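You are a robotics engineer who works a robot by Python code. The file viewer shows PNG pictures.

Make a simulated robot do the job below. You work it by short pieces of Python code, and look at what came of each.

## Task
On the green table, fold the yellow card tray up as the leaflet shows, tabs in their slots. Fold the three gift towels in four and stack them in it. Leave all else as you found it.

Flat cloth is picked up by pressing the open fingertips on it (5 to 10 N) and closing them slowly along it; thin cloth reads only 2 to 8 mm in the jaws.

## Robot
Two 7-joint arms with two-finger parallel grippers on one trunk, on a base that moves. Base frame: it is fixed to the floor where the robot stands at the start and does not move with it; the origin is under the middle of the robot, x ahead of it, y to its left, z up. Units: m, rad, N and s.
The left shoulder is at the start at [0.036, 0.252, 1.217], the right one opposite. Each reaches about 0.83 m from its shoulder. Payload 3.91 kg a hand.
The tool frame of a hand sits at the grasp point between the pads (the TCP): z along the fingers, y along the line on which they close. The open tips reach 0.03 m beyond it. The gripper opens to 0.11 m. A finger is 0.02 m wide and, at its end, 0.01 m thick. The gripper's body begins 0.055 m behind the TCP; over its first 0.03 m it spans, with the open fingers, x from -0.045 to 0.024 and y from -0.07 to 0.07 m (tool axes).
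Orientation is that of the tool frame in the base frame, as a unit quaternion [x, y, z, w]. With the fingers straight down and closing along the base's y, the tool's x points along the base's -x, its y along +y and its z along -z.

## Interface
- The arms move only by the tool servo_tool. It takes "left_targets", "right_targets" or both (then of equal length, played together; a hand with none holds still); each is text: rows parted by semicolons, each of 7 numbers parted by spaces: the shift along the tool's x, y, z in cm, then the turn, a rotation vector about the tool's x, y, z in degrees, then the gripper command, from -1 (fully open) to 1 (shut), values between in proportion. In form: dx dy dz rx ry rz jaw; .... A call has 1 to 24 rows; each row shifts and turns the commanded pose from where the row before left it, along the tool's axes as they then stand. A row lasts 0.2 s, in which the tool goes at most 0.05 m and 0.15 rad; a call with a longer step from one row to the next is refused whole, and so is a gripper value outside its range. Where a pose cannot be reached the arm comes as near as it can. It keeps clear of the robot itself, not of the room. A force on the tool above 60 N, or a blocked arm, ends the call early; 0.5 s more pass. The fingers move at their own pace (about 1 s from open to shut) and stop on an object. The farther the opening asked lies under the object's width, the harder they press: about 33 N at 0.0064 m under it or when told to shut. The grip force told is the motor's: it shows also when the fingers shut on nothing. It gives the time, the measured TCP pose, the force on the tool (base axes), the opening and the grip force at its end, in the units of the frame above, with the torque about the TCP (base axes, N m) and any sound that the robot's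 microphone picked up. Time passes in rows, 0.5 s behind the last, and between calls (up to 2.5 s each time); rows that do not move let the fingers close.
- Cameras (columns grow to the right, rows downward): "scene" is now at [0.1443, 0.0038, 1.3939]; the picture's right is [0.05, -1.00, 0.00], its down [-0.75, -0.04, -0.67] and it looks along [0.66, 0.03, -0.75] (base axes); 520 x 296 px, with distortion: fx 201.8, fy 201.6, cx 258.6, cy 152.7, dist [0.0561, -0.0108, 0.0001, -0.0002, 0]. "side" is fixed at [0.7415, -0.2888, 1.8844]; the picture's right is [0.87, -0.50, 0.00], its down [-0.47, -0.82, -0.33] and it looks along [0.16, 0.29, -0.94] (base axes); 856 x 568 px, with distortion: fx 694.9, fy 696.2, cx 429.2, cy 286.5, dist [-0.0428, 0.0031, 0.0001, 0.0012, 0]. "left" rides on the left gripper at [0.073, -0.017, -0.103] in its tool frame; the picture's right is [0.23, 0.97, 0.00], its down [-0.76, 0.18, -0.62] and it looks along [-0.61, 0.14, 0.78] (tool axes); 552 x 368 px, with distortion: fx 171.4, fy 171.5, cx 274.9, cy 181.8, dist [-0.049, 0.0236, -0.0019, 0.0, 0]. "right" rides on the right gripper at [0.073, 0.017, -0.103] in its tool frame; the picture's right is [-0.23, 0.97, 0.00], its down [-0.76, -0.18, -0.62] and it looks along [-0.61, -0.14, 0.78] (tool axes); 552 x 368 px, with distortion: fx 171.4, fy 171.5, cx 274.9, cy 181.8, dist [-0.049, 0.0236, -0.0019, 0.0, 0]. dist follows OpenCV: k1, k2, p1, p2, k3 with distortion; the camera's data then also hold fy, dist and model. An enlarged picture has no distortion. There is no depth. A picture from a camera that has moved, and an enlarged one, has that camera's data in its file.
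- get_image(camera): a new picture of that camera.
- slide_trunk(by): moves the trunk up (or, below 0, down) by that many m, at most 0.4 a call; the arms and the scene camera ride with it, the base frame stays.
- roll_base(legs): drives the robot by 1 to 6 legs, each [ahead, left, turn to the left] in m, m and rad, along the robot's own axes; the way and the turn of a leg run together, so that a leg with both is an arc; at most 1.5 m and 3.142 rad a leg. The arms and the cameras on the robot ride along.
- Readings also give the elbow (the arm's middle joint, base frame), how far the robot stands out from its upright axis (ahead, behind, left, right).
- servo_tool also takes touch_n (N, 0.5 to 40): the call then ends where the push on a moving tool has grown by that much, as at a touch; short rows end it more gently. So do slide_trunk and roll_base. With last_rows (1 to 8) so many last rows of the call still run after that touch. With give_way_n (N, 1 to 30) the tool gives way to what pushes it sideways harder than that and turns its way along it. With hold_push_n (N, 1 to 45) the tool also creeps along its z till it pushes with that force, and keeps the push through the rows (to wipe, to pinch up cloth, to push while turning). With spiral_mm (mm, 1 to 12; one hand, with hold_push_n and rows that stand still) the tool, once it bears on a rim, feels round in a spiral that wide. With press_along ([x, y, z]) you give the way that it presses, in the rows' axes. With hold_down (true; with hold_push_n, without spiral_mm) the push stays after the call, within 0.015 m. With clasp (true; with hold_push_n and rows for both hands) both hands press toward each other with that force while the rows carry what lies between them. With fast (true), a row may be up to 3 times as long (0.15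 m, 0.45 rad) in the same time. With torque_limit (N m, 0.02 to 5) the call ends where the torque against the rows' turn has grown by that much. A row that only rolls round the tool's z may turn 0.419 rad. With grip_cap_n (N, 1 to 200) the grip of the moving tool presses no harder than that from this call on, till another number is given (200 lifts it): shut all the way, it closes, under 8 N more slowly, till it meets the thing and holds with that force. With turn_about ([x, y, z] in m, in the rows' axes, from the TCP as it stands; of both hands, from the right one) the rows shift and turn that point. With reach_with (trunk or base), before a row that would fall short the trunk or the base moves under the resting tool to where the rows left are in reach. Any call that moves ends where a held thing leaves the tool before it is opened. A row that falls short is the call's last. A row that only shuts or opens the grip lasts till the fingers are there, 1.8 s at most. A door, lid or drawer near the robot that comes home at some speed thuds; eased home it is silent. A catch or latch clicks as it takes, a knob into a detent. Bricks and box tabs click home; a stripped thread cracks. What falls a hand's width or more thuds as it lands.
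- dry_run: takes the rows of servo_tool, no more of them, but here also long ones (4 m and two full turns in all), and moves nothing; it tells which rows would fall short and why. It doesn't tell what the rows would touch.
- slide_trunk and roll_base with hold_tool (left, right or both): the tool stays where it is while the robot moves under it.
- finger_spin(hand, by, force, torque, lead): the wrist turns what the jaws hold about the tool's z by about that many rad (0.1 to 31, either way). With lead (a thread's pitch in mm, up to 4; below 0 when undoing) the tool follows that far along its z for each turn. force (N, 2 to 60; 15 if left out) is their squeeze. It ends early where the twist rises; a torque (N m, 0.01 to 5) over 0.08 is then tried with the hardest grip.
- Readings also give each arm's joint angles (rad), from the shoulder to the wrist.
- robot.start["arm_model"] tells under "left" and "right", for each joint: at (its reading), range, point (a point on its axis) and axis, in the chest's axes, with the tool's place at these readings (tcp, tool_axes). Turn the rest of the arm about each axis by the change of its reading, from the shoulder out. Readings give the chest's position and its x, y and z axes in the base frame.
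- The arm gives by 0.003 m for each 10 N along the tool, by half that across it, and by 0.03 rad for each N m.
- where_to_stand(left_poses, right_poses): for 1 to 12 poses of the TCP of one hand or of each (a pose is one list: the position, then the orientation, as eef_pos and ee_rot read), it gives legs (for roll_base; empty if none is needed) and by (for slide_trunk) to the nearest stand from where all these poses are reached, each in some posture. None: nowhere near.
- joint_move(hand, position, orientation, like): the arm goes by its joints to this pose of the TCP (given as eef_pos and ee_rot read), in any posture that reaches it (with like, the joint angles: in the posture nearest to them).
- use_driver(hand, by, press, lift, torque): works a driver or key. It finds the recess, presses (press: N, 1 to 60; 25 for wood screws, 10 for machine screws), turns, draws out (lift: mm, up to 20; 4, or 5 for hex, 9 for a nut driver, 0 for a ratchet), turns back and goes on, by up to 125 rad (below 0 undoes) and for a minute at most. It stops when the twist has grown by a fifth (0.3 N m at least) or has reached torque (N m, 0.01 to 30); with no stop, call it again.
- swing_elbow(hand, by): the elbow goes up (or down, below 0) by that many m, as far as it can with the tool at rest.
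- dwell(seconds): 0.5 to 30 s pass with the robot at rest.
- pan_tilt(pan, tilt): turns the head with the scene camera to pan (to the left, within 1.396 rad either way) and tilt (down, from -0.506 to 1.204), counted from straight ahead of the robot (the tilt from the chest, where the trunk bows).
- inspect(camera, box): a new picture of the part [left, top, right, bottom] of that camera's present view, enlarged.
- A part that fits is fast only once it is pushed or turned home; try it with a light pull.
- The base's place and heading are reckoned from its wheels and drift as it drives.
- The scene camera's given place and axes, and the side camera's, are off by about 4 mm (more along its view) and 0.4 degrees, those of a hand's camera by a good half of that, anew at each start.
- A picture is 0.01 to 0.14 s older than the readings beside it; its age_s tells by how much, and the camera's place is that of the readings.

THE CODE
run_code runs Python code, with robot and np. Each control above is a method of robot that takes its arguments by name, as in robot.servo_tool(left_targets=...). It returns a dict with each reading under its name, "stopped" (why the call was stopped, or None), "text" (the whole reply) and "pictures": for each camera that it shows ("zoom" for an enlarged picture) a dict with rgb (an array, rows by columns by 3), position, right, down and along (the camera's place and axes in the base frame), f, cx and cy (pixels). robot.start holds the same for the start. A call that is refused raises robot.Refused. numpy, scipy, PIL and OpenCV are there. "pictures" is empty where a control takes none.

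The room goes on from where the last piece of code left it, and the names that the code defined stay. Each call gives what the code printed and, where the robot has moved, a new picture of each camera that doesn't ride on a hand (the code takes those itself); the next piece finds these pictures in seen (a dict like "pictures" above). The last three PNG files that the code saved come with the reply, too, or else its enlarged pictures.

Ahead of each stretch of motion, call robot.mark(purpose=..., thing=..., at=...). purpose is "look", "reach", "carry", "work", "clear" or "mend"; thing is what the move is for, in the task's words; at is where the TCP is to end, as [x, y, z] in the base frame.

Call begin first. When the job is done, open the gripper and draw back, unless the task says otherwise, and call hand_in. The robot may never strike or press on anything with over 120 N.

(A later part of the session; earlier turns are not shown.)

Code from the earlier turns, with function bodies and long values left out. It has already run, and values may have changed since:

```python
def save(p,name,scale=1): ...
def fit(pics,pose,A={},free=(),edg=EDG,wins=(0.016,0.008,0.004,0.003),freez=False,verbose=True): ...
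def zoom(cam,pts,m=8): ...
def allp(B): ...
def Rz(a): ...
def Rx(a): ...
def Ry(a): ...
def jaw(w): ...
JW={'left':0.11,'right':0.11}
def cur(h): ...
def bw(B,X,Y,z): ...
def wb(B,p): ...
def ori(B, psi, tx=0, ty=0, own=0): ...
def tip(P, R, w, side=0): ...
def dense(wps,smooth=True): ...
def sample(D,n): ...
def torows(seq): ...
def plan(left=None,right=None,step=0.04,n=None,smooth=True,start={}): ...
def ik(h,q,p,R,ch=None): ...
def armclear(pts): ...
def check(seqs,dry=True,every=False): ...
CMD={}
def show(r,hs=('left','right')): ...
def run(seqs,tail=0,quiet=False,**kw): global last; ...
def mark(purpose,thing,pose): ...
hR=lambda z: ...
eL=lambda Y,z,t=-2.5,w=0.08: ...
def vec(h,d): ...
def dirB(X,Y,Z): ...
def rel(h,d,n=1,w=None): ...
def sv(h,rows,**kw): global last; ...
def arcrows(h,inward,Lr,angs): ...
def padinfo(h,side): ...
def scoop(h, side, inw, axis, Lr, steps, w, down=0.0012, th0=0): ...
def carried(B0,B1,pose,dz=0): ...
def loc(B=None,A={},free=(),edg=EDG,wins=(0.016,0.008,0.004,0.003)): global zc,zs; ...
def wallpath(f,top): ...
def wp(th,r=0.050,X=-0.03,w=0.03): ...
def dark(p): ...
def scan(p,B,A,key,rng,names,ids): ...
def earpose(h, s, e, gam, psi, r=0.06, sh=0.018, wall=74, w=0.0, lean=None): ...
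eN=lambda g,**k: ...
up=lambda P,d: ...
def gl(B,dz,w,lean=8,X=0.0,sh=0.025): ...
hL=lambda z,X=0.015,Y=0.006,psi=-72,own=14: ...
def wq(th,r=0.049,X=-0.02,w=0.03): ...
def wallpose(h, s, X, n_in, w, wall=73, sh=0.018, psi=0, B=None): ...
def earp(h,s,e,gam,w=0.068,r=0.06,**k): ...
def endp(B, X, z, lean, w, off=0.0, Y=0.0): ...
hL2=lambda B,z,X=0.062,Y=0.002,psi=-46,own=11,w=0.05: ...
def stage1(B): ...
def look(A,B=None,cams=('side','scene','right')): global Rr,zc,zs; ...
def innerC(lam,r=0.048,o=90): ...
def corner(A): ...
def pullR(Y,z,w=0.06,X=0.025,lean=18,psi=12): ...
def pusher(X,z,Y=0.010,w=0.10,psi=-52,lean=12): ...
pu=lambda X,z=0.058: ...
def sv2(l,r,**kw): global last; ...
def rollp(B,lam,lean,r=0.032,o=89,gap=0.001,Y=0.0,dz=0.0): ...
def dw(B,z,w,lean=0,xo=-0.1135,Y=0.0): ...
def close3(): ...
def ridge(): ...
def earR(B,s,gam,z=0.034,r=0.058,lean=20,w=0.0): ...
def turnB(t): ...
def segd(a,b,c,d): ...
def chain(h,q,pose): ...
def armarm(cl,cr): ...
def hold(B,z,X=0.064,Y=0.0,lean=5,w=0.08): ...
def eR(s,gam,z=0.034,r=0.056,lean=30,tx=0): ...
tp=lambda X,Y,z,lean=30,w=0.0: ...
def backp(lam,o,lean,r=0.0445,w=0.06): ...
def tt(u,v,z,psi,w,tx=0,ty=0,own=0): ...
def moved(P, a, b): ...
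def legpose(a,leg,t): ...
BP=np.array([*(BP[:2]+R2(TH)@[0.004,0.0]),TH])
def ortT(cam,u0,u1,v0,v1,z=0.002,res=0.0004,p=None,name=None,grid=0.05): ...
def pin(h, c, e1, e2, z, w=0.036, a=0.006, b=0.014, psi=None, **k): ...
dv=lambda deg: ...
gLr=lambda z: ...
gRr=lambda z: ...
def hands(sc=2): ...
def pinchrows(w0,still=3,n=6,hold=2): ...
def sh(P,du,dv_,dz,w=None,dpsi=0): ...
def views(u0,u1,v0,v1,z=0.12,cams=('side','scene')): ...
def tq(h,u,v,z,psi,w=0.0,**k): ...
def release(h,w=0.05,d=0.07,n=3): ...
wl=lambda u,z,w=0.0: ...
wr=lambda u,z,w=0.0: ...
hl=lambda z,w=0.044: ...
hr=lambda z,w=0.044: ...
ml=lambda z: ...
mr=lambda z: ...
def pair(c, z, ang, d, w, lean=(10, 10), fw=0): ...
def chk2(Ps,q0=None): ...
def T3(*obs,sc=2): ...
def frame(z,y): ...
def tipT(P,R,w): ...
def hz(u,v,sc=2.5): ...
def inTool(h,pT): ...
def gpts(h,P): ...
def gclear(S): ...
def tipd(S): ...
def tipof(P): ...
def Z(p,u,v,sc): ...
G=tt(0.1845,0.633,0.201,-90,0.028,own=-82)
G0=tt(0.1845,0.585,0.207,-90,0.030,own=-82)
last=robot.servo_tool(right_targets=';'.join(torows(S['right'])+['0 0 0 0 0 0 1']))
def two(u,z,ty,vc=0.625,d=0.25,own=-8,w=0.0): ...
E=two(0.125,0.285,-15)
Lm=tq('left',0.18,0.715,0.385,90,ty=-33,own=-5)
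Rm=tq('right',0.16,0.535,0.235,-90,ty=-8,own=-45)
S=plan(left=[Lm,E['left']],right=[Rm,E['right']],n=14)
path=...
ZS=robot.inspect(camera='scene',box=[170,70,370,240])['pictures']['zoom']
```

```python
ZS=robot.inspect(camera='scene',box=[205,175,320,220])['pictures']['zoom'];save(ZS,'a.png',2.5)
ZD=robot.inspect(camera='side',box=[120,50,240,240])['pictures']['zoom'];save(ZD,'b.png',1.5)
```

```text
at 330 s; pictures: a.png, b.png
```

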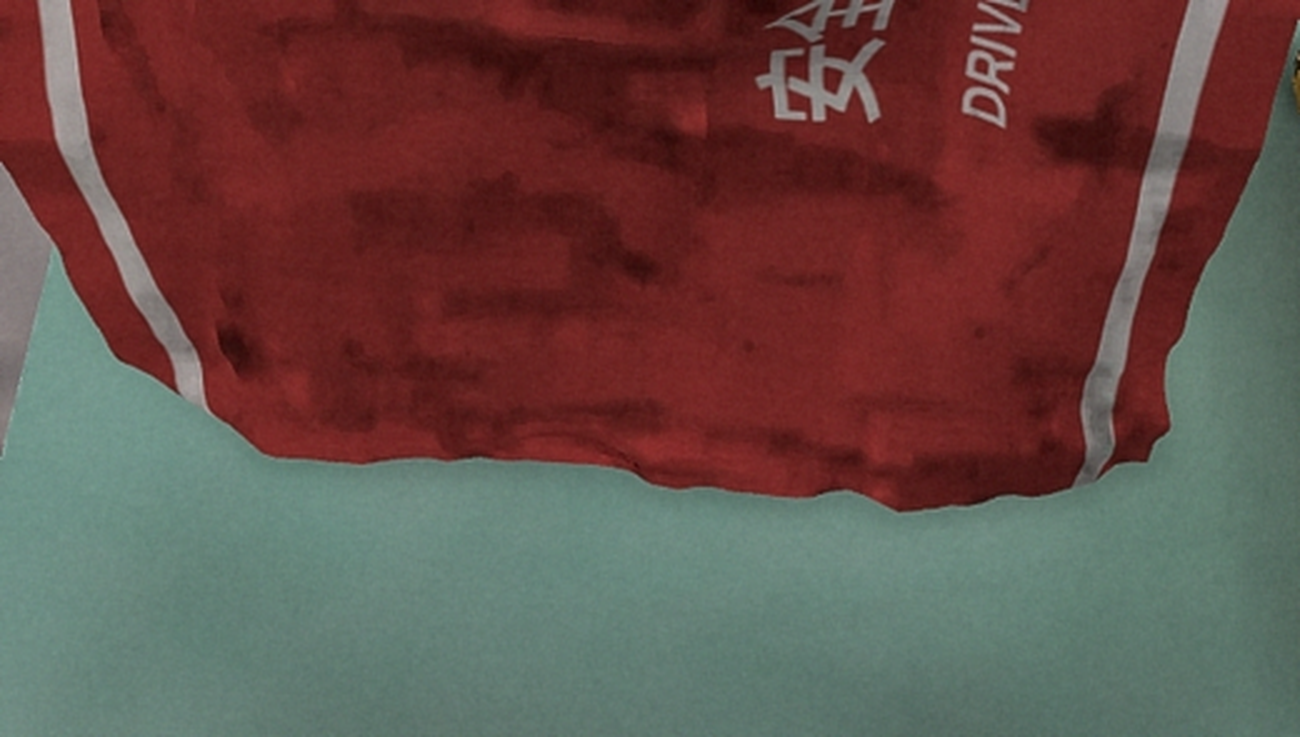

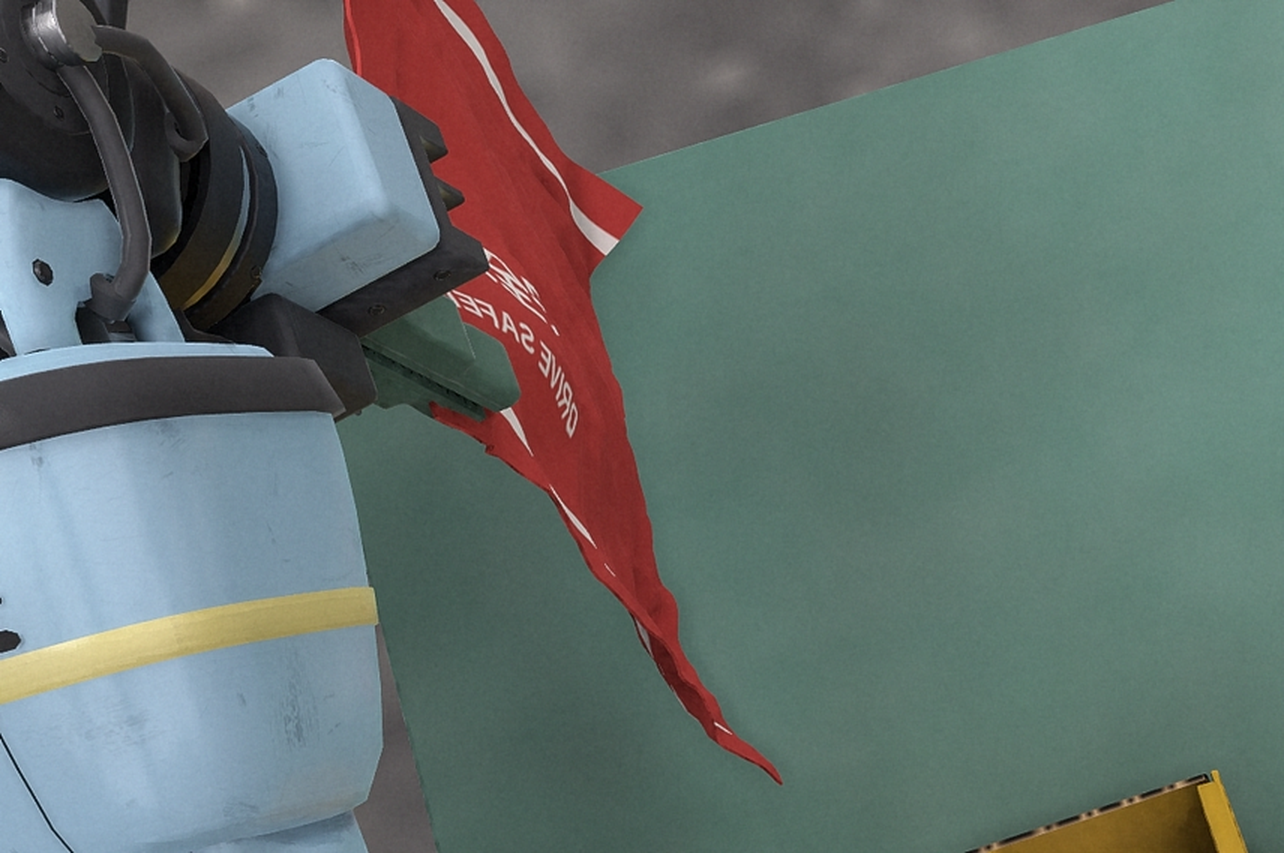

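```python
print(T3(Z(ZS,115,357,2.5),Z(ZD,642,207,1.5)),T3(Z(ZS,1168,428,2.5),Z(ZD,781,783,1.5)),T3(Z(ZS,1148,461,2.5),Z(ZD,781,783,1.5)),T3(Z(ZS,265,457,2.5),Z(ZD,591,278,1.5)))
path=[two(0.20,0.295,-5),two(0.255,0.278,0),two(0.215,0.256,3),two(0.17,0.222,6),two(0.11,0.163,10),two(0.06,0.113,15),two(0.025,0.08,20)]
ret=[two(0.07,0.075,20),two(0.14,0.058,22),two(0.20,0.02,25)]
_=chk2(path+ret)
```

```text
(array([0.1465, 0.7564, 0.0292]), [0.0063, 0.0063]) (array([0.1357, 0.4752, 0.0443]), [0.0014, 0.0014]) (array([0.1329, 0.4799, 0.0335]), [0.0001, 0.0001]) (array([0.1184, 0.7139, 0.0411]), [0.0008, 0.0008])
err 0.0000 0.0000 ext 0.468 0.473 armarm 0.278 pillar 0.287 [ 1.85  0.62 -1.27  1.7  -1.55  1.7  -0.5 ] [ 1.64  0.44 -0.98  1.67  1.38 -1.91  2.69]
err 0.0002 0.0002 ext 0.537 0.542 armarm 0.278 pillar 0.321 [ 1.85  0.48 -1.3   1.35 -1.55  1.72 -0.7 ] [ 1.68  0.33 -1.02  1.33  1.35 -1.88  2.49]
err 0.0000 0.0000 ext 0.506 0.511 armarm 0.278 pillar 0.302 [ 1.8   0.55 -1.3   1.52 -1.52  1.72 -0.59] [ 1.6   0.39 -1.01  1.49  1.4  -1.91  2.59]
err 0.0000 0.0000 ext 0.470 0.476 armarm 0.278 pillar 0.283 [ 1.72  0.62 -1.31  1.69 -1.5   1.69 -0.5 ] [ 1.5   0.44 -1.01  1.66  1.42 -1.9   2.7 ]
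err 0.0002 0.0000 ext 0.427 0.435 armarm 0.278 pillar 0.261 [ 1.6   0.69 -1.36  1.88 -1.53  1.61 -0.39] [ 1.35  0.51 -1.04  1.85  1.41 -1.85  2.8 ]
err 0.0001 0.0001 ext 0.405 0.414 armarm 0.278 pillar 0.250 [ 1.5   0.73 -1.41  1.97 -1.56  1.55 -0.34] [ 1.22  0.55 -1.09  1.93  1.39 -1.8   2.85]
err 0.0000 0.0000 ext 0.400 0.409 armarm 0.278 pillar 0.246 [ 1.42  0.74 -1.45  1.99 -1.56  1.52 -0.33] [ 1.14  0.57 -1.12  1.95  1.39 -1.77  2.86]
err 0.0000 0.0000 ext 0.444 0.452 armarm 0.278 pillar 0.261 [ 1.45  0.68 -1.44  1.81 -1.54  1.54 -0.45] [ 1.19  0.51 -1.11  1.77  1.4  -1.77  2.74]
err 0.0001 0.0002 ext 0.522 0.529 armarm 0.278 pillar 0.300 [ 1.47  0.53 -1.44  1.44 -1.51  1.59 -0.67] [ 1.27  0.39 -1.13  1.4   1.39 -1.77  2.52]
err 0.0000 0.0000 ext 0.602 0.608 armarm 0.278 pillar 0.368 [ 1.48  0.3  -1.46  0.91 -1.5   1.62 -0.96] [ 1.35  0.19 -1.16  0.85  1.37 -1.73  2.21]
at 330 s; pictures: none, as the robot has not moved
```

```python
path=[two(0.20,0.288,-6),two(0.25,0.283,-1),two(0.262,0.272,0),two(0.25,0.26,1),two(0.205,0.242,3),two(0.16,0.213,6),two(0.10,0.158,10),two(0.055,0.113,15),two(0.022,0.08,20)]
S=plan(left=[p['left'] for p in path],right=[p['right'] for p in path],n=24);check(S);gclear(S);print(tipd(S).max())
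t=robot.dry_run(**{h+'_targets':';'.join(torows(S[h])) for h in S})['text']
if 'every row' in t:
    mark('work','red gift towel',S['right'][-1]);run(S)
    ortT('side',0.0,0.35,0.44,0.81,name='a.png');ortT('scene',0.0,0.35,0.44,0.81,name='b.png')
```

```text
left rows 24 ikerr 0.0000 pillar 0.833 q [ 1.42  0.74 -1.45  2.   -1.57  1.52 -0.33] elbow [-0.03  1.06] 1.11 ext 0.397
right rows 24 ikerr 0.0000 pillar 0.245 q [ 1.13  0.57 -1.12  1.96  1.39 -1.77  2.87] elbow [-0.04  0.2 ] 1.03 ext 0.407
every row is in reach
hand-hand min 0.094 at 0; lowest body 0.126
0.25
left pos [0.6073, 0.5951, 0.91] tipB [-150.4  427.5   82.1] F [0.2, 0.2, 0.2] Fb [0.2 0.2] T [-0.03, -0.02, 0.02] open 0.0019 33.1 q [ 1.42  0.75 -1.45  2.   -1.57  1.52 -0.32] pillar 1.109
right pos [0.5652, 0.3409, 0.9039] tipB [-151.   178.2   75.9] F [0.5, -0.4, 0.4] Fb [ 0.6 -0.3] T [0.02, 0.0, 0.0] open 0.0019 32.4 q [ 1.3   0.61 -1.32  1.96  1.48 -1.62  2.9 ] pillar 0.232
  >> left joints allow a turn about the tool's z of: [2.618, -3.316]
  >> right joints allow a turn about the tool's z of: [0.0, -5.76]
at 335 s; pictures: scene, side, a.png, b.png
```

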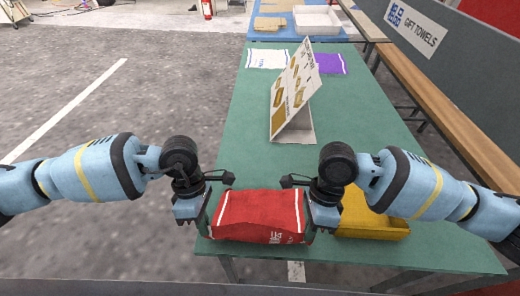

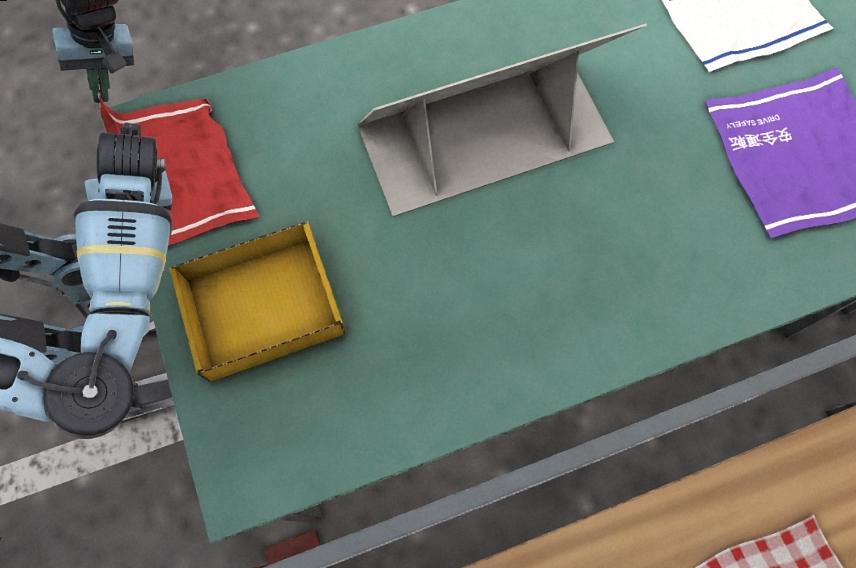

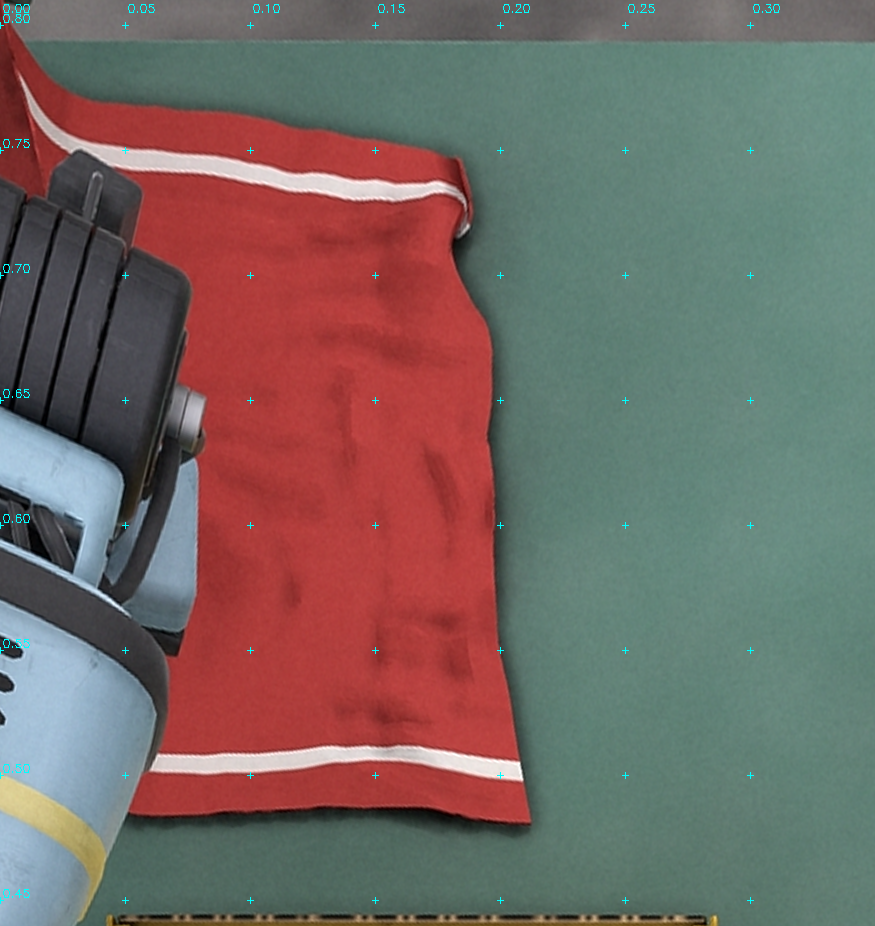

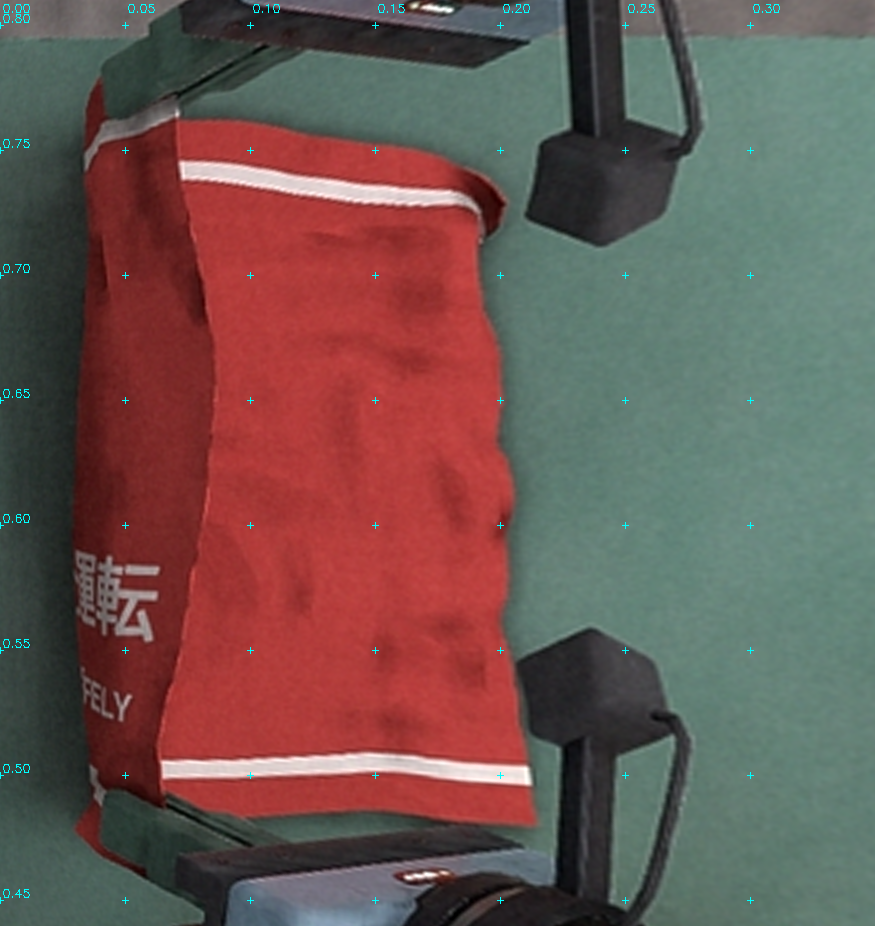

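```python
ret=[two(0.06,0.078,24,0.624),two(0.11,0.06,29,0.622),two(0.145,0.038,33,0.621),two(0.162,0.022,35,0.621)]
S=plan(left=[p['left'] for p in ret],right=[p['right'] for p in ret],n=10);check(S);gclear(S)
t=robot.dry_run(**{h+'_targets':';'.join(torows(S[h])) for h in S})['text']
if 'every row' in t:
    mark('work','red gift towel',S['right'][-1]);run(S)
    ortT('side',0.0,0.35,0.44,0.81,name='a.png');ortT('scene',0.0,0.35,0.44,0.81,name='b.png')
```

```text
left rows 10 ikerr 0.0000 pillar 0.837 q [ 1.45  0.29 -1.47  0.9  -1.41  1.73 -0.93] elbow [0.03 0.92] 1.09 ext 0.603
right rows 10 ikerr 0.0000 pillar 0.239 q [ 1.39  0.21 -1.34  0.85  1.62 -1.77  2.24] elbow [0.03 0.31] 1.07 ext 0.608
every row is in reach
hand-hand min 0.094 at 0; lowest body 0.043
left pos [0.7498, 0.5671, 0.8472] tipB [-12.2 423.   22.8] F [0.0, 0.4, -0.1] Fb [-0.1  0.4] T [-0.07, -0.03, 0.04] open 0.0019 32.9 q [ 1.44  0.3  -1.46  0.91 -1.42  1.74 -0.92] pillar 0.974
right pos [0.7098, 0.3123, 0.8437] tipB [-10.6 173.2  19.4] F [0.0, -0.1, 0.4] Fb [ 0.  -0.1] T [-0.02, -0.09, -0.01] open 0.0019 33.7 q [ 1.39  0.21 -1.32  0.85  1.6  -1.78  2.24] pillar 0.362
  >> left joints allow a turn about the tool's z of: [2.094, -4.014]
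  >> right joints allow a turn about the tool's z of: [0.698, -5.236]
at 338 s; pictures: scene, side, a.png, b.png
```

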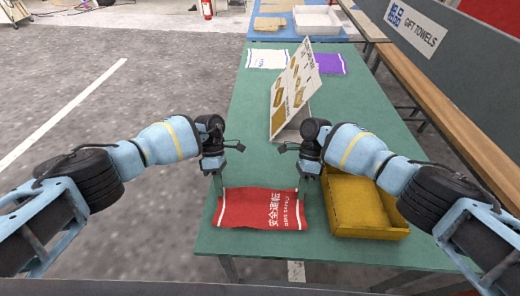

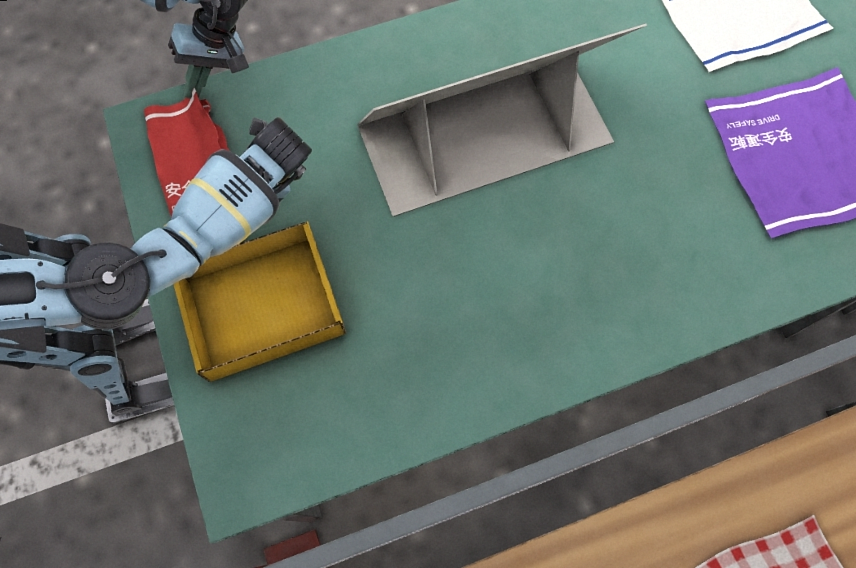

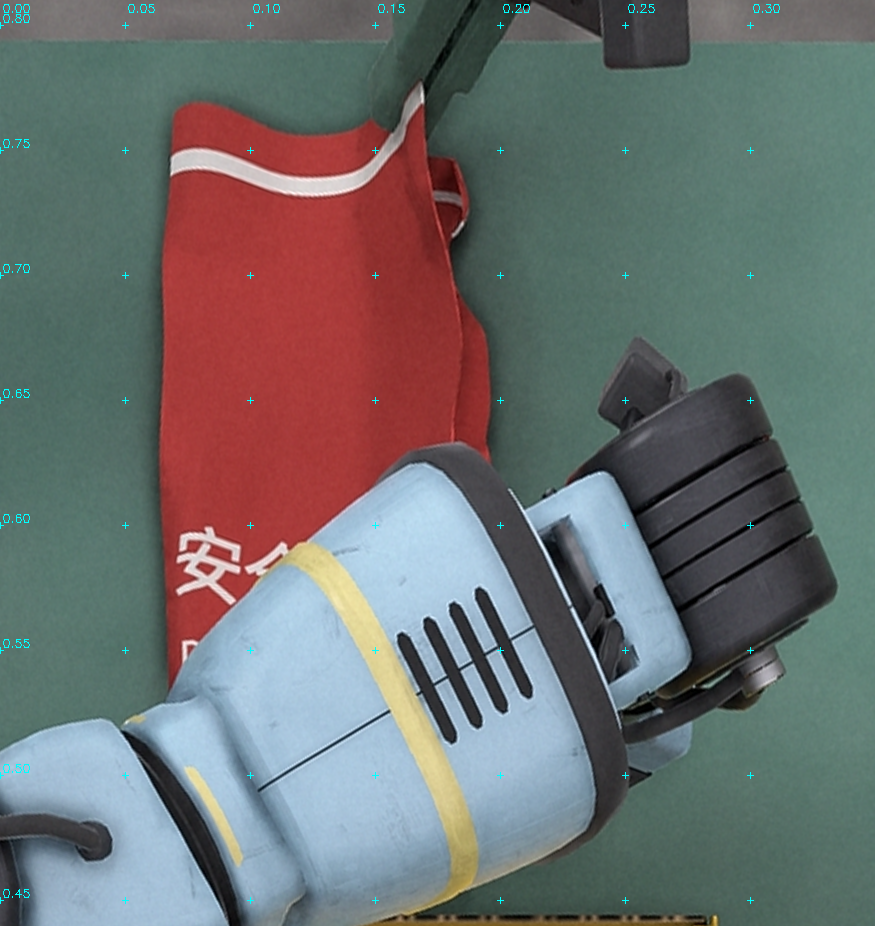

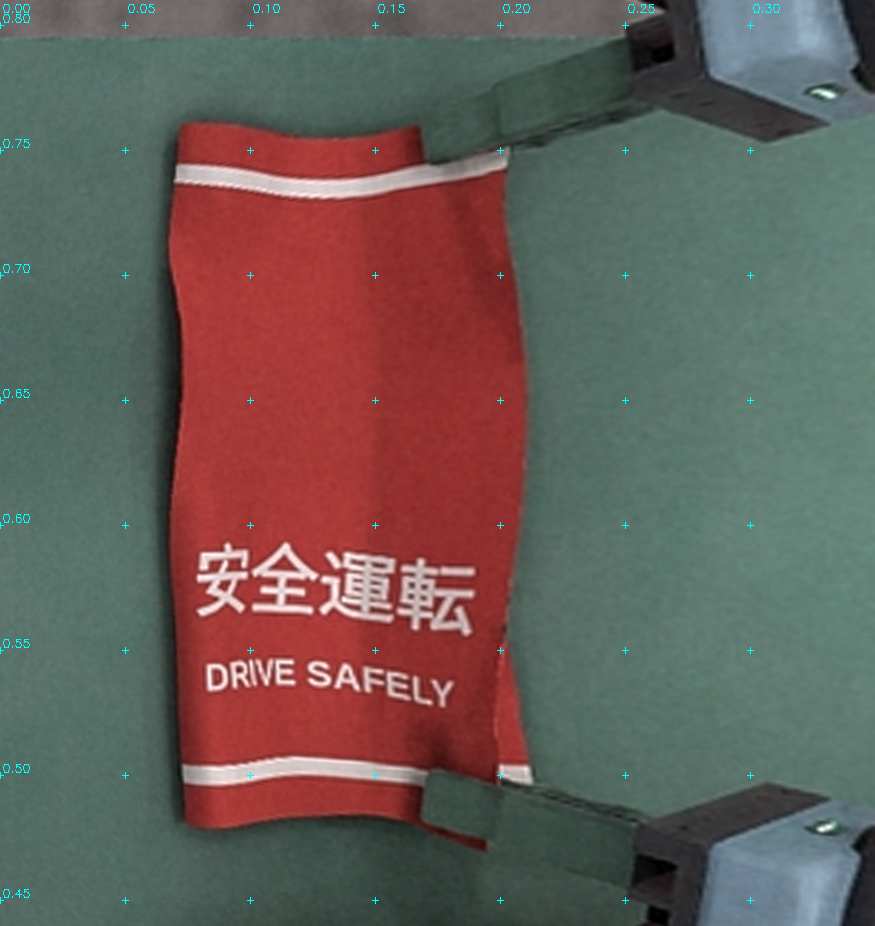

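```python
a=two(0.162,0.022,35,0.621,w=0.022);b=two(0.185,0.023,35,0.621,w=0.022);c=two(0.215,0.035,28,0.621,w=0.03)
eL_=tq('left',0.235,0.72,0.10,125,0.058,ty=8);eR_=tq('right',0.17,0.50,0.115,-55,0.058,ty=5,own=-5)
S=plan(left=[b['left'],c['left'],eL_],right=[b['right'],c['right'],eR_],start=a,n=9)
S={h:[cur(h)]+S[h] for h in S};check(S);gclear(S)
t=robot.dry_run(**{h+'_targets':';'.join(torows(S[h])) for h in S})['text']
if 'every row' in t:
    mark('clear','red gift towel',S['right'][-1]);run(S)
    ortT('side',0.0,0.35,0.44,0.81,z=0.008,name='a.png');ortT('scene',0.0,0.35,0.44,0.81,z=0.008,name='b.png');ortT('left',0.0,0.35,0.44,0.81,z=0.008,name='c.png')
```

```text
left rows 10 ikerr 0.0000 pillar 0.813 q [ 1.65  0.33 -1.51  1.2  -1.65  1.58 -0.09] elbow [0.05 0.94] 1.15 ext 0.562
right rows 10 ikerr 0.0000 pillar 0.279 q [ 1.52  0.47 -1.34  1.58  1.41 -1.64  2.04] elbow [0.03 0.23] 1.12 ext 0.494
every row is in reach
hand-hand min 0.071 at 6; lowest body 0.043
left pos [0.806, 0.5283, 0.9318] tipB [ 62.5 397.5 102.1] F [0.0, 0.0, 0.1] Fb [0. 0.] T [0.01, 0.01, 0.01] open 0.0584 0.0 q [ 1.65  0.33 -1.5   1.21 -1.66  1.58 -0.09] pillar 0.988
right pos [0.7049, 0.3191, 0.9415] tipB [ -3.6 177.2 111.9] F [0.3, 0.0, 0.1] Fb [0.3 0. ] T [0.0, 0.03, 0.0] open 0.0586 0.1 q [ 1.52  0.47 -1.35  1.58  1.42 -1.64  2.04] pillar 0.278
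  >> left joints allow a turn about the tool's z of: [2.793, -3.142]
  >> right joints allow a turn about the tool's z of: [0.873, -5.061]
at 341 s; pictures: scene, side, a.png, b.png, c.png
```

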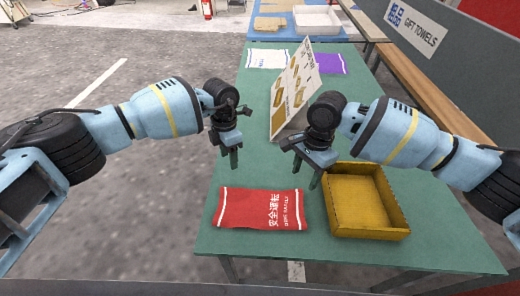

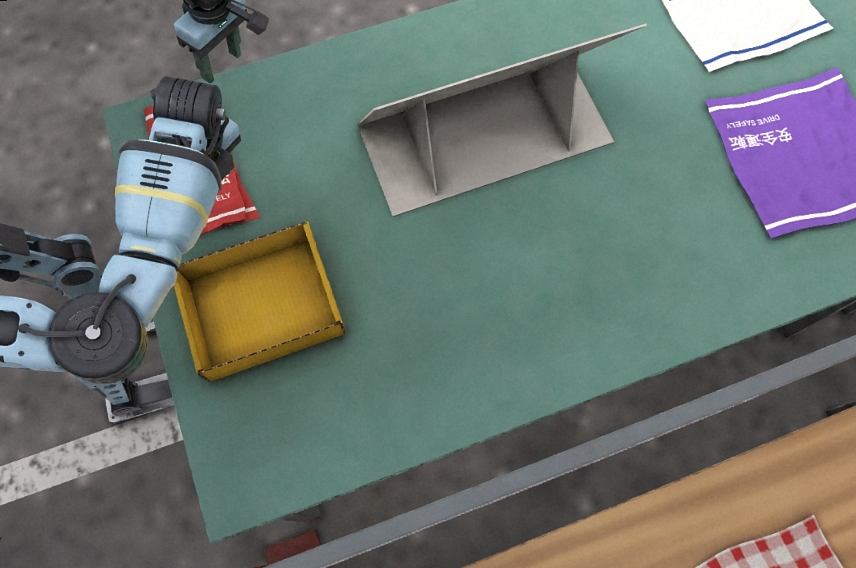

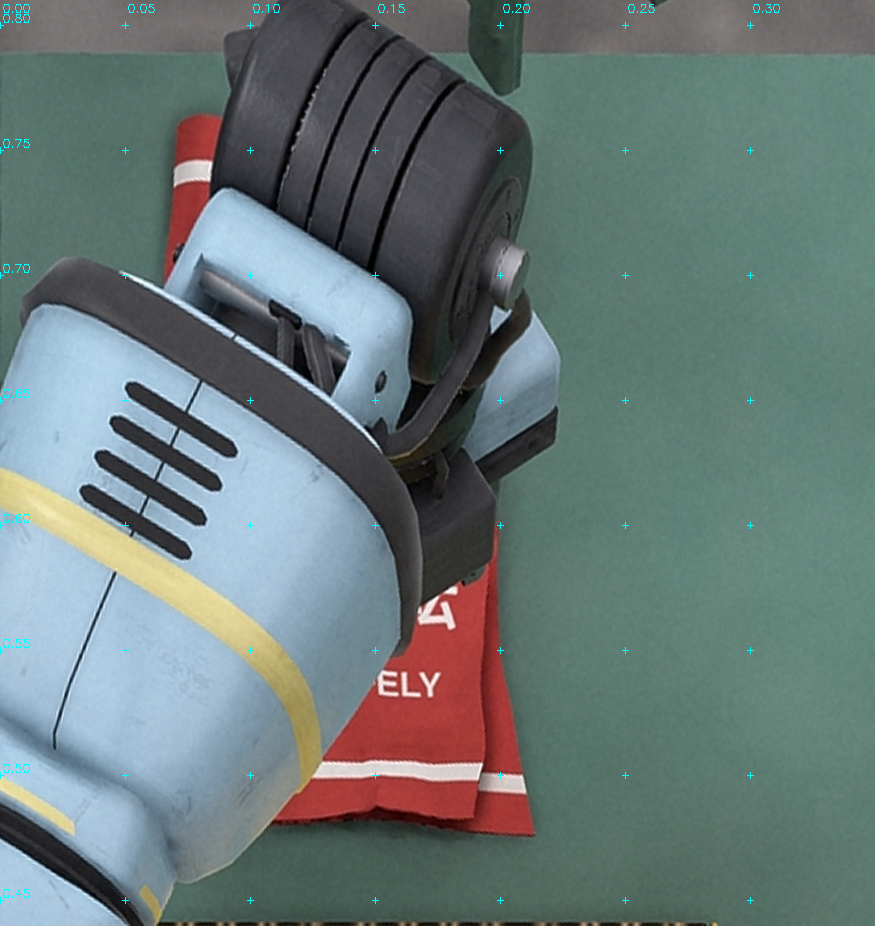

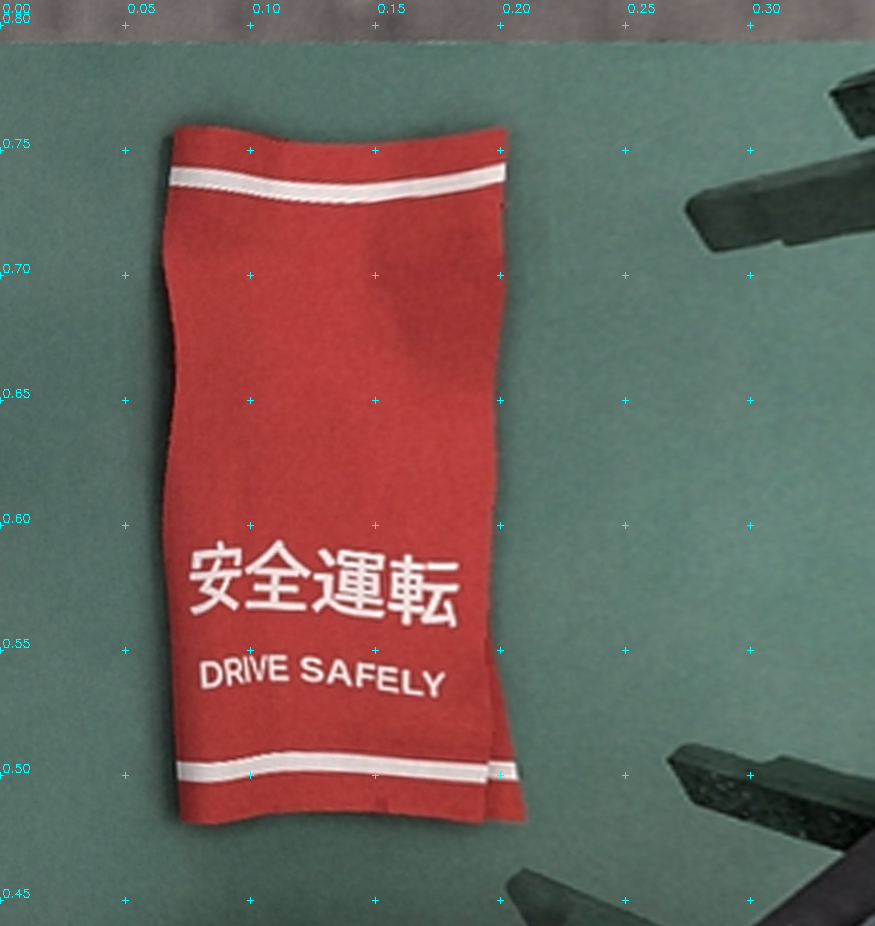

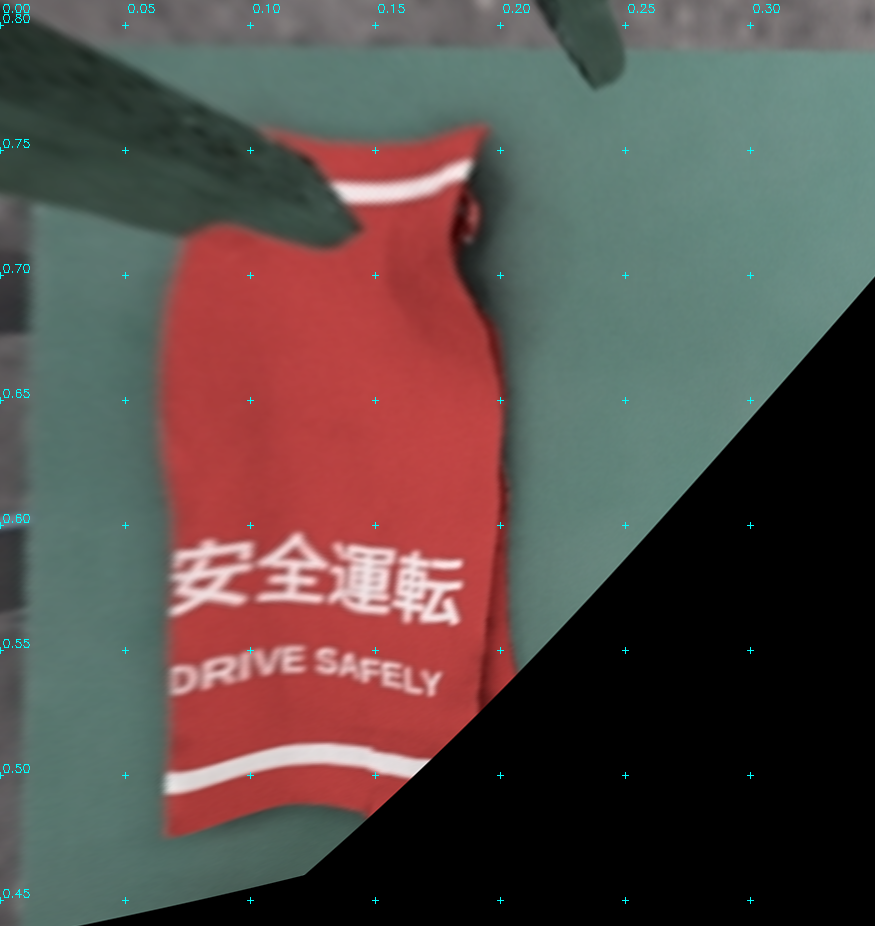

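```python
def trayclear(S,B):
    # least distance of gripper body points to the tray's walls
    best=9
    for h in S:
        s=-1 if h=='left' else 1
        L=np.array([[x,y,z] for x in(-0.045,-0.01,0.024) for y in np.linspace(-0.07,0.07,29) for z in(-0.055,)]+[[0.073+a,s*0.017+b,-0.103+c] for a in(-0.03,0,0.022) for b in(-0.022,0.022) for c in(0.015,)])
        for i,P in enumerate(S[h]):
            w=P[2]/2+0.012;F=np.array([[x,y,z] for x in(-0.01,0.01) for y in(-w,w) for z in np.linspace(0.03,-0.05,9)])
            for X in P[0]+np.r_[L,F]@P[1].T:
                q=wb(B,X);ax,ay=abs(q[0]),abs(q[1])
                dh=np.hypot(max(ax-0.116,0),max(ay-0.091,0)) if(ax>0.116 or ay>0.091) else max(0,min(0.104-ax,0.0875-ay))
                d=np.hypot(dh,max(q[2]-0.068,0))
                if d<best: best=d;arg=(h,i,q.round(3))
    print('tray clearance %.3f'%best,arg)
def seq(Ps,start=None,**k): return plan(left=[p['left'] for p in Ps],right=[p['right'] for p in Ps],start=start or {},**k)
cS=(0.130,0.620);dS=0.086
G=pair(cS,0.012,0,dS,0.066,(8,14));G1=pair(cS,0.05,0,dS,0.066,(8,14))
M={'left':tq('left',0.215,0.665,0.085,160,0.066,own=6),'right':tq('right',0.11,0.565,0.09,-22,0.066,own=8)}
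S=seq([M,G1,G],n=10);check(S);gclear(S);q=chk2([{h:S[h][i] for h in S} for i in range(0,11,2)])
U=pair(cS,0.15,0,dS,0,(8,14))
C=[U,pair((0.18,0.53),0.20,30,dS,0,(12,12),-8),pair((0.225,0.41),0.21,65,dS,0,(16,10),-16),pair((0.25,0.328),0.185,88,dS,0,(18,8),-20),pair((0.247,0.323),0.135,90,dS,0,(18,8),-20),pair((0.21,0.323),0.105,90,dS,0,(18,8),-19),pair((0.165,0.323),0.06,90,dS,0,(18,8),-18),pair((0.128,0.323),0.026,90,dS,0,(18,8),-17)]
S2=seq(C,start=G,n=24);gclear(S2);trayclear(S2,BP);_=chk2([{h:S2[h][i] for h in S} for i in range(0,25,3)],q)
```

```text
left rows 10 ikerr 0.0002 pillar 0.698 q [ 1.49  0.14 -1.56  1.21 -1.79  1.47  1.08] elbow [0.04 0.87] 1.09 ext 0.560
right rows 10 ikerr 0.0000 pillar 0.281 q [ 1.46  0.2  -1.74  1.8   0.88 -1.46  1.7 ] elbow [0.04 0.32] 1.08 ext 0.446
every row is in reach
hand-hand min 0.005 at 6; lowest body 0.088
err 0.0000 0.0000 ext 0.560 0.493 armarm 0.238 pillar 0.278 [ 1.65  0.33 -1.5   1.21 -1.65  1.58 -0.09] [ 1.52  0.47 -1.35  1.58  1.42 -1.64  2.05]
err 0.0000 0.0000 ext 0.561 0.463 armarm 0.208 pillar 0.286 [ 1.65  0.3  -1.51  1.21 -1.68  1.57  0.16] [ 1.53  0.45 -1.41  1.72  1.33 -1.63  2.01]
err 0.0000 0.0000 ext 0.558 0.441 armarm 0.178 pillar 0.302 [ 1.64  0.26 -1.52  1.23 -1.7   1.57  0.43] [ 1.53  0.4  -1.48  1.82  1.21 -1.63  1.95]
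err 0.0000 0.0000 ext 0.556 0.428 armarm 0.154 pillar 0.326 [ 1.62  0.22 -1.52  1.24 -1.73  1.57  0.71] [ 1.54  0.33 -1.56  1.87  1.1  -1.61  1.89]
err 0.0000 0.0000 ext 0.548 0.429 armarm 0.125 pillar 0.358 [ 1.57  0.17 -1.52  1.29 -1.74  1.55  1.01] [ 1.53  0.23 -1.64  1.87  1.   -1.57  1.78]
err 0.0000 0.0000 ext 0.560 0.446 armarm 0.124 pillar 0.366 [ 1.49  0.14 -1.56  1.21 -1.79  1.47  1.08] [ 1.46  0.2  -1.74  1.8   0.88 -1.46  1.7 ]
hand-hand min 0.030 at 3; lowest body 0.080
tray clearance 0.017 ('left', 24, array([-0.119,  0.092,  0.085]))
err 0.0000 0.0000 ext 0.560 0.446 armarm 0.124 pillar 0.366 [ 1.49  0.14 -1.56  1.21 -1.79  1.47  1.08] [ 1.46  0.2  -1.74  1.8   0.88 -1.46  1.7 ]
err 0.0000 0.0000 ext 0.535 0.411 armarm 0.124 pillar 0.364 [ 1.64  0.19 -1.46  1.37 -1.68  1.64  1.17] [ 1.62  0.22 -1.59  1.94  1.08 -1.63  1.72]
err 0.0000 0.0001 ext 0.544 0.396 armarm 0.126 pillar 0.332 [ 1.7   0.16 -1.37  1.31 -1.6   1.67  1.36] [ 1.75  0.31 -1.52  2.    1.22 -1.66  1.43]
err 0.0001 0.0002 ext 0.573 0.389 armarm 0.127 pillar 0.253 [ 1.72  0.05 -1.31  1.13 -1.61  1.58  1.59] [ 1.81  0.56 -1.53  2.03  1.28 -1.59  0.91]
err 0.0001 0.0001 ext 0.577 0.390 armarm 0.127 pillar 0.193 [ 1.72 -0.03 -1.3   1.1  -1.69  1.45  1.92] [ 1.84  0.77 -1.54  2.03  1.28 -1.49  0.39]
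err 0.0000 0.0000 ext 0.590 0.409 armarm 0.131 pillar 0.150 [ 1.73 -0.15 -1.33  1.01 -1.81  1.32  2.27] [ 1.85  0.94 -1.55  1.95  1.31 -1.36 -0.18]
err 0.0000 0.0000 ext 0.615 0.451 armarm 0.131 pillar 0.127 [ 1.72 -0.37 -1.4   0.78 -1.97  1.19  2.62] [ 1.8   1.06 -1.56  1.78  1.38 -1.18 -0.79]
err 0.0000 0.0002 ext 0.598 0.431 armarm 0.131 pillar 0.117 [ 1.57 -0.34 -1.53  0.94 -2.1   1.12  2.85] [ 1.65  1.13 -1.64  1.86  1.26 -1.02 -0.78]
err 0.0008 0.0000 ext 0.571 0.393 armarm 0.131 pillar 0.118 [ 1.3  -0.29 -1.5   1.14 -2.41  1.2   2.98] [ 1.49  1.22 -1.73  2.01  1.04 -0.89 -0.62]
at 341 s; pictures: scene, side
```

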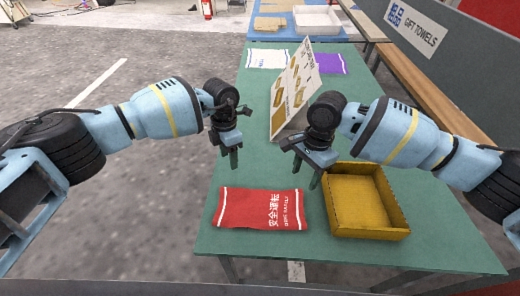

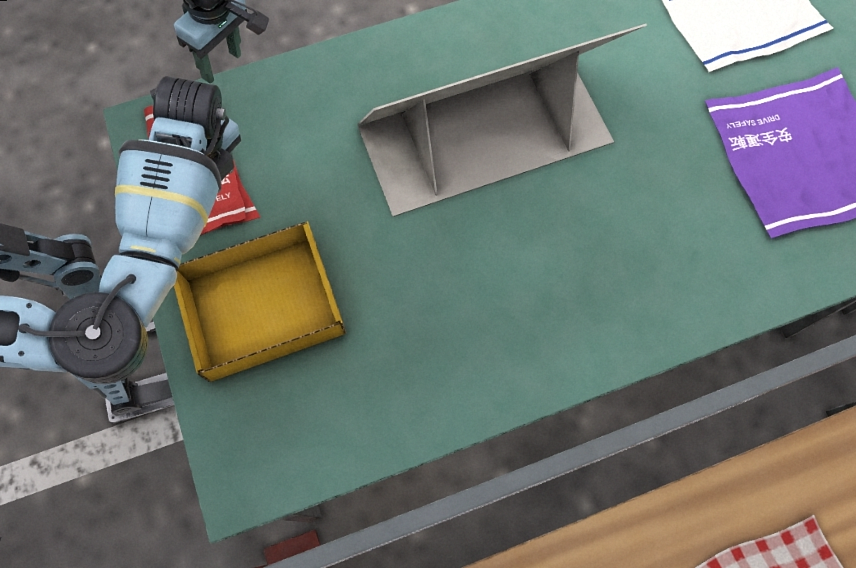

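```python
LE=(8,16)
G=pair(cS,0.012,0,dS,0.066,LE);G1=pair(cS,0.045,0,dS+0.01,0.066,LE)
M={'left':tq('left',0.225,0.665,0.085,165,0.066,own=8),'right':tq('right',0.085,0.565,0.09,-16,0.066,own=12)}
S=seq([M,G1,G],n=10);check(S);gclear(S);q=chk2([{h:S[h][i] for h in S} for i in range(0,11,2)])
t=robot.dry_run(**{h+'_targets':';'.join(torows(S[h])) for h in S})['text']
from scipy.spatial.distance import cdist
dm=min(cdist(gpts('left',a),gpts('right',b)).min() for a,b in zip(S['left'],S['right']))
if 'every row' in t and dm>0.025:
    mark('reach','red gift towel',G['right']);run(S);hands()
```

```text
left rows 10 ikerr 0.0002 pillar 0.698 q [ 1.49  0.14 -1.56  1.21 -1.78  1.47  1.08] elbow [0.04 0.87] 1.09 ext 0.560
right rows 10 ikerr 0.0000 pillar 0.270 q [ 1.46  0.2  -1.76  1.81  0.84 -1.46  1.73] elbow [0.04 0.32] 1.08 ext 0.442
every row is in reach
hand-hand min 0.033 at 10; lowest body 0.087
err 0.0000 0.0000 ext 0.560 0.493 armarm 0.238 pillar 0.278 [ 1.65  0.33 -1.5   1.21 -1.65  1.58 -0.09] [ 1.52  0.47 -1.35  1.58  1.42 -1.64  2.05]
err 0.0000 0.0000 ext 0.563 0.445 armarm 0.232 pillar 0.270 [ 1.65  0.3  -1.5   1.19 -1.67  1.58  0.14] [ 1.52  0.5  -1.41  1.8   1.32 -1.64  2.04]
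err 0.0000 0.0000 ext 0.567 0.412 armarm 0.220 pillar 0.282 [ 1.64  0.25 -1.51  1.17 -1.68  1.59  0.37] [ 1.53  0.46 -1.48  1.94  1.21 -1.65  2.01]
err 0.0000 0.0000 ext 0.571 0.399 armarm 0.202 pillar 0.308 [ 1.63  0.2  -1.52  1.14 -1.7   1.59  0.62] [ 1.54  0.38 -1.57  1.99  1.08 -1.65  1.96]
err 0.0000 0.0000 ext 0.562 0.412 armarm 0.158 pillar 0.349 [ 1.58  0.16 -1.52  1.2  -1.72  1.56  0.93] [ 1.53  0.26 -1.65  1.94  0.97 -1.6   1.84]
err 0.0001 0.0000 ext 0.560 0.442 armarm 0.128 pillar 0.367 [ 1.49  0.14 -1.56  1.21 -1.78  1.47  1.08] [ 1.46  0.2  -1.75  1.81  0.84 -1.46  1.72]
left pos [0.7284, 0.4384, 0.8444] tipB [  0.2 296.8  14.7] F [-0.1, -0.2, -0.3] Fb [-0.1 -0.2] T [0.01, 0.0, 0.01] open 0.0654 0.0 q [ 1.49  0.13 -1.56  1.2  -1.78  1.47  1.08] pillar 0.921
right pos [0.6311, 0.4542, 0.8408] tipB [-85.9 296.4  12. ] F [-0.2, -0.5, 0.0] Fb [-0.1 -0.5] T [0.05, -0.02, 0.04] open 0.0646 0.0 q [ 1.46  0.2  -1.75  1.81  0.84 -1.47  1.72] pillar 0.366
  >> left joints allow a turn about the tool's z of: [4.014, -1.92]
  >> right joints allow a turn about the tool's z of: [2.269, -4.712]
at 343 s; pictures: scene, side, l.png, r.png
```

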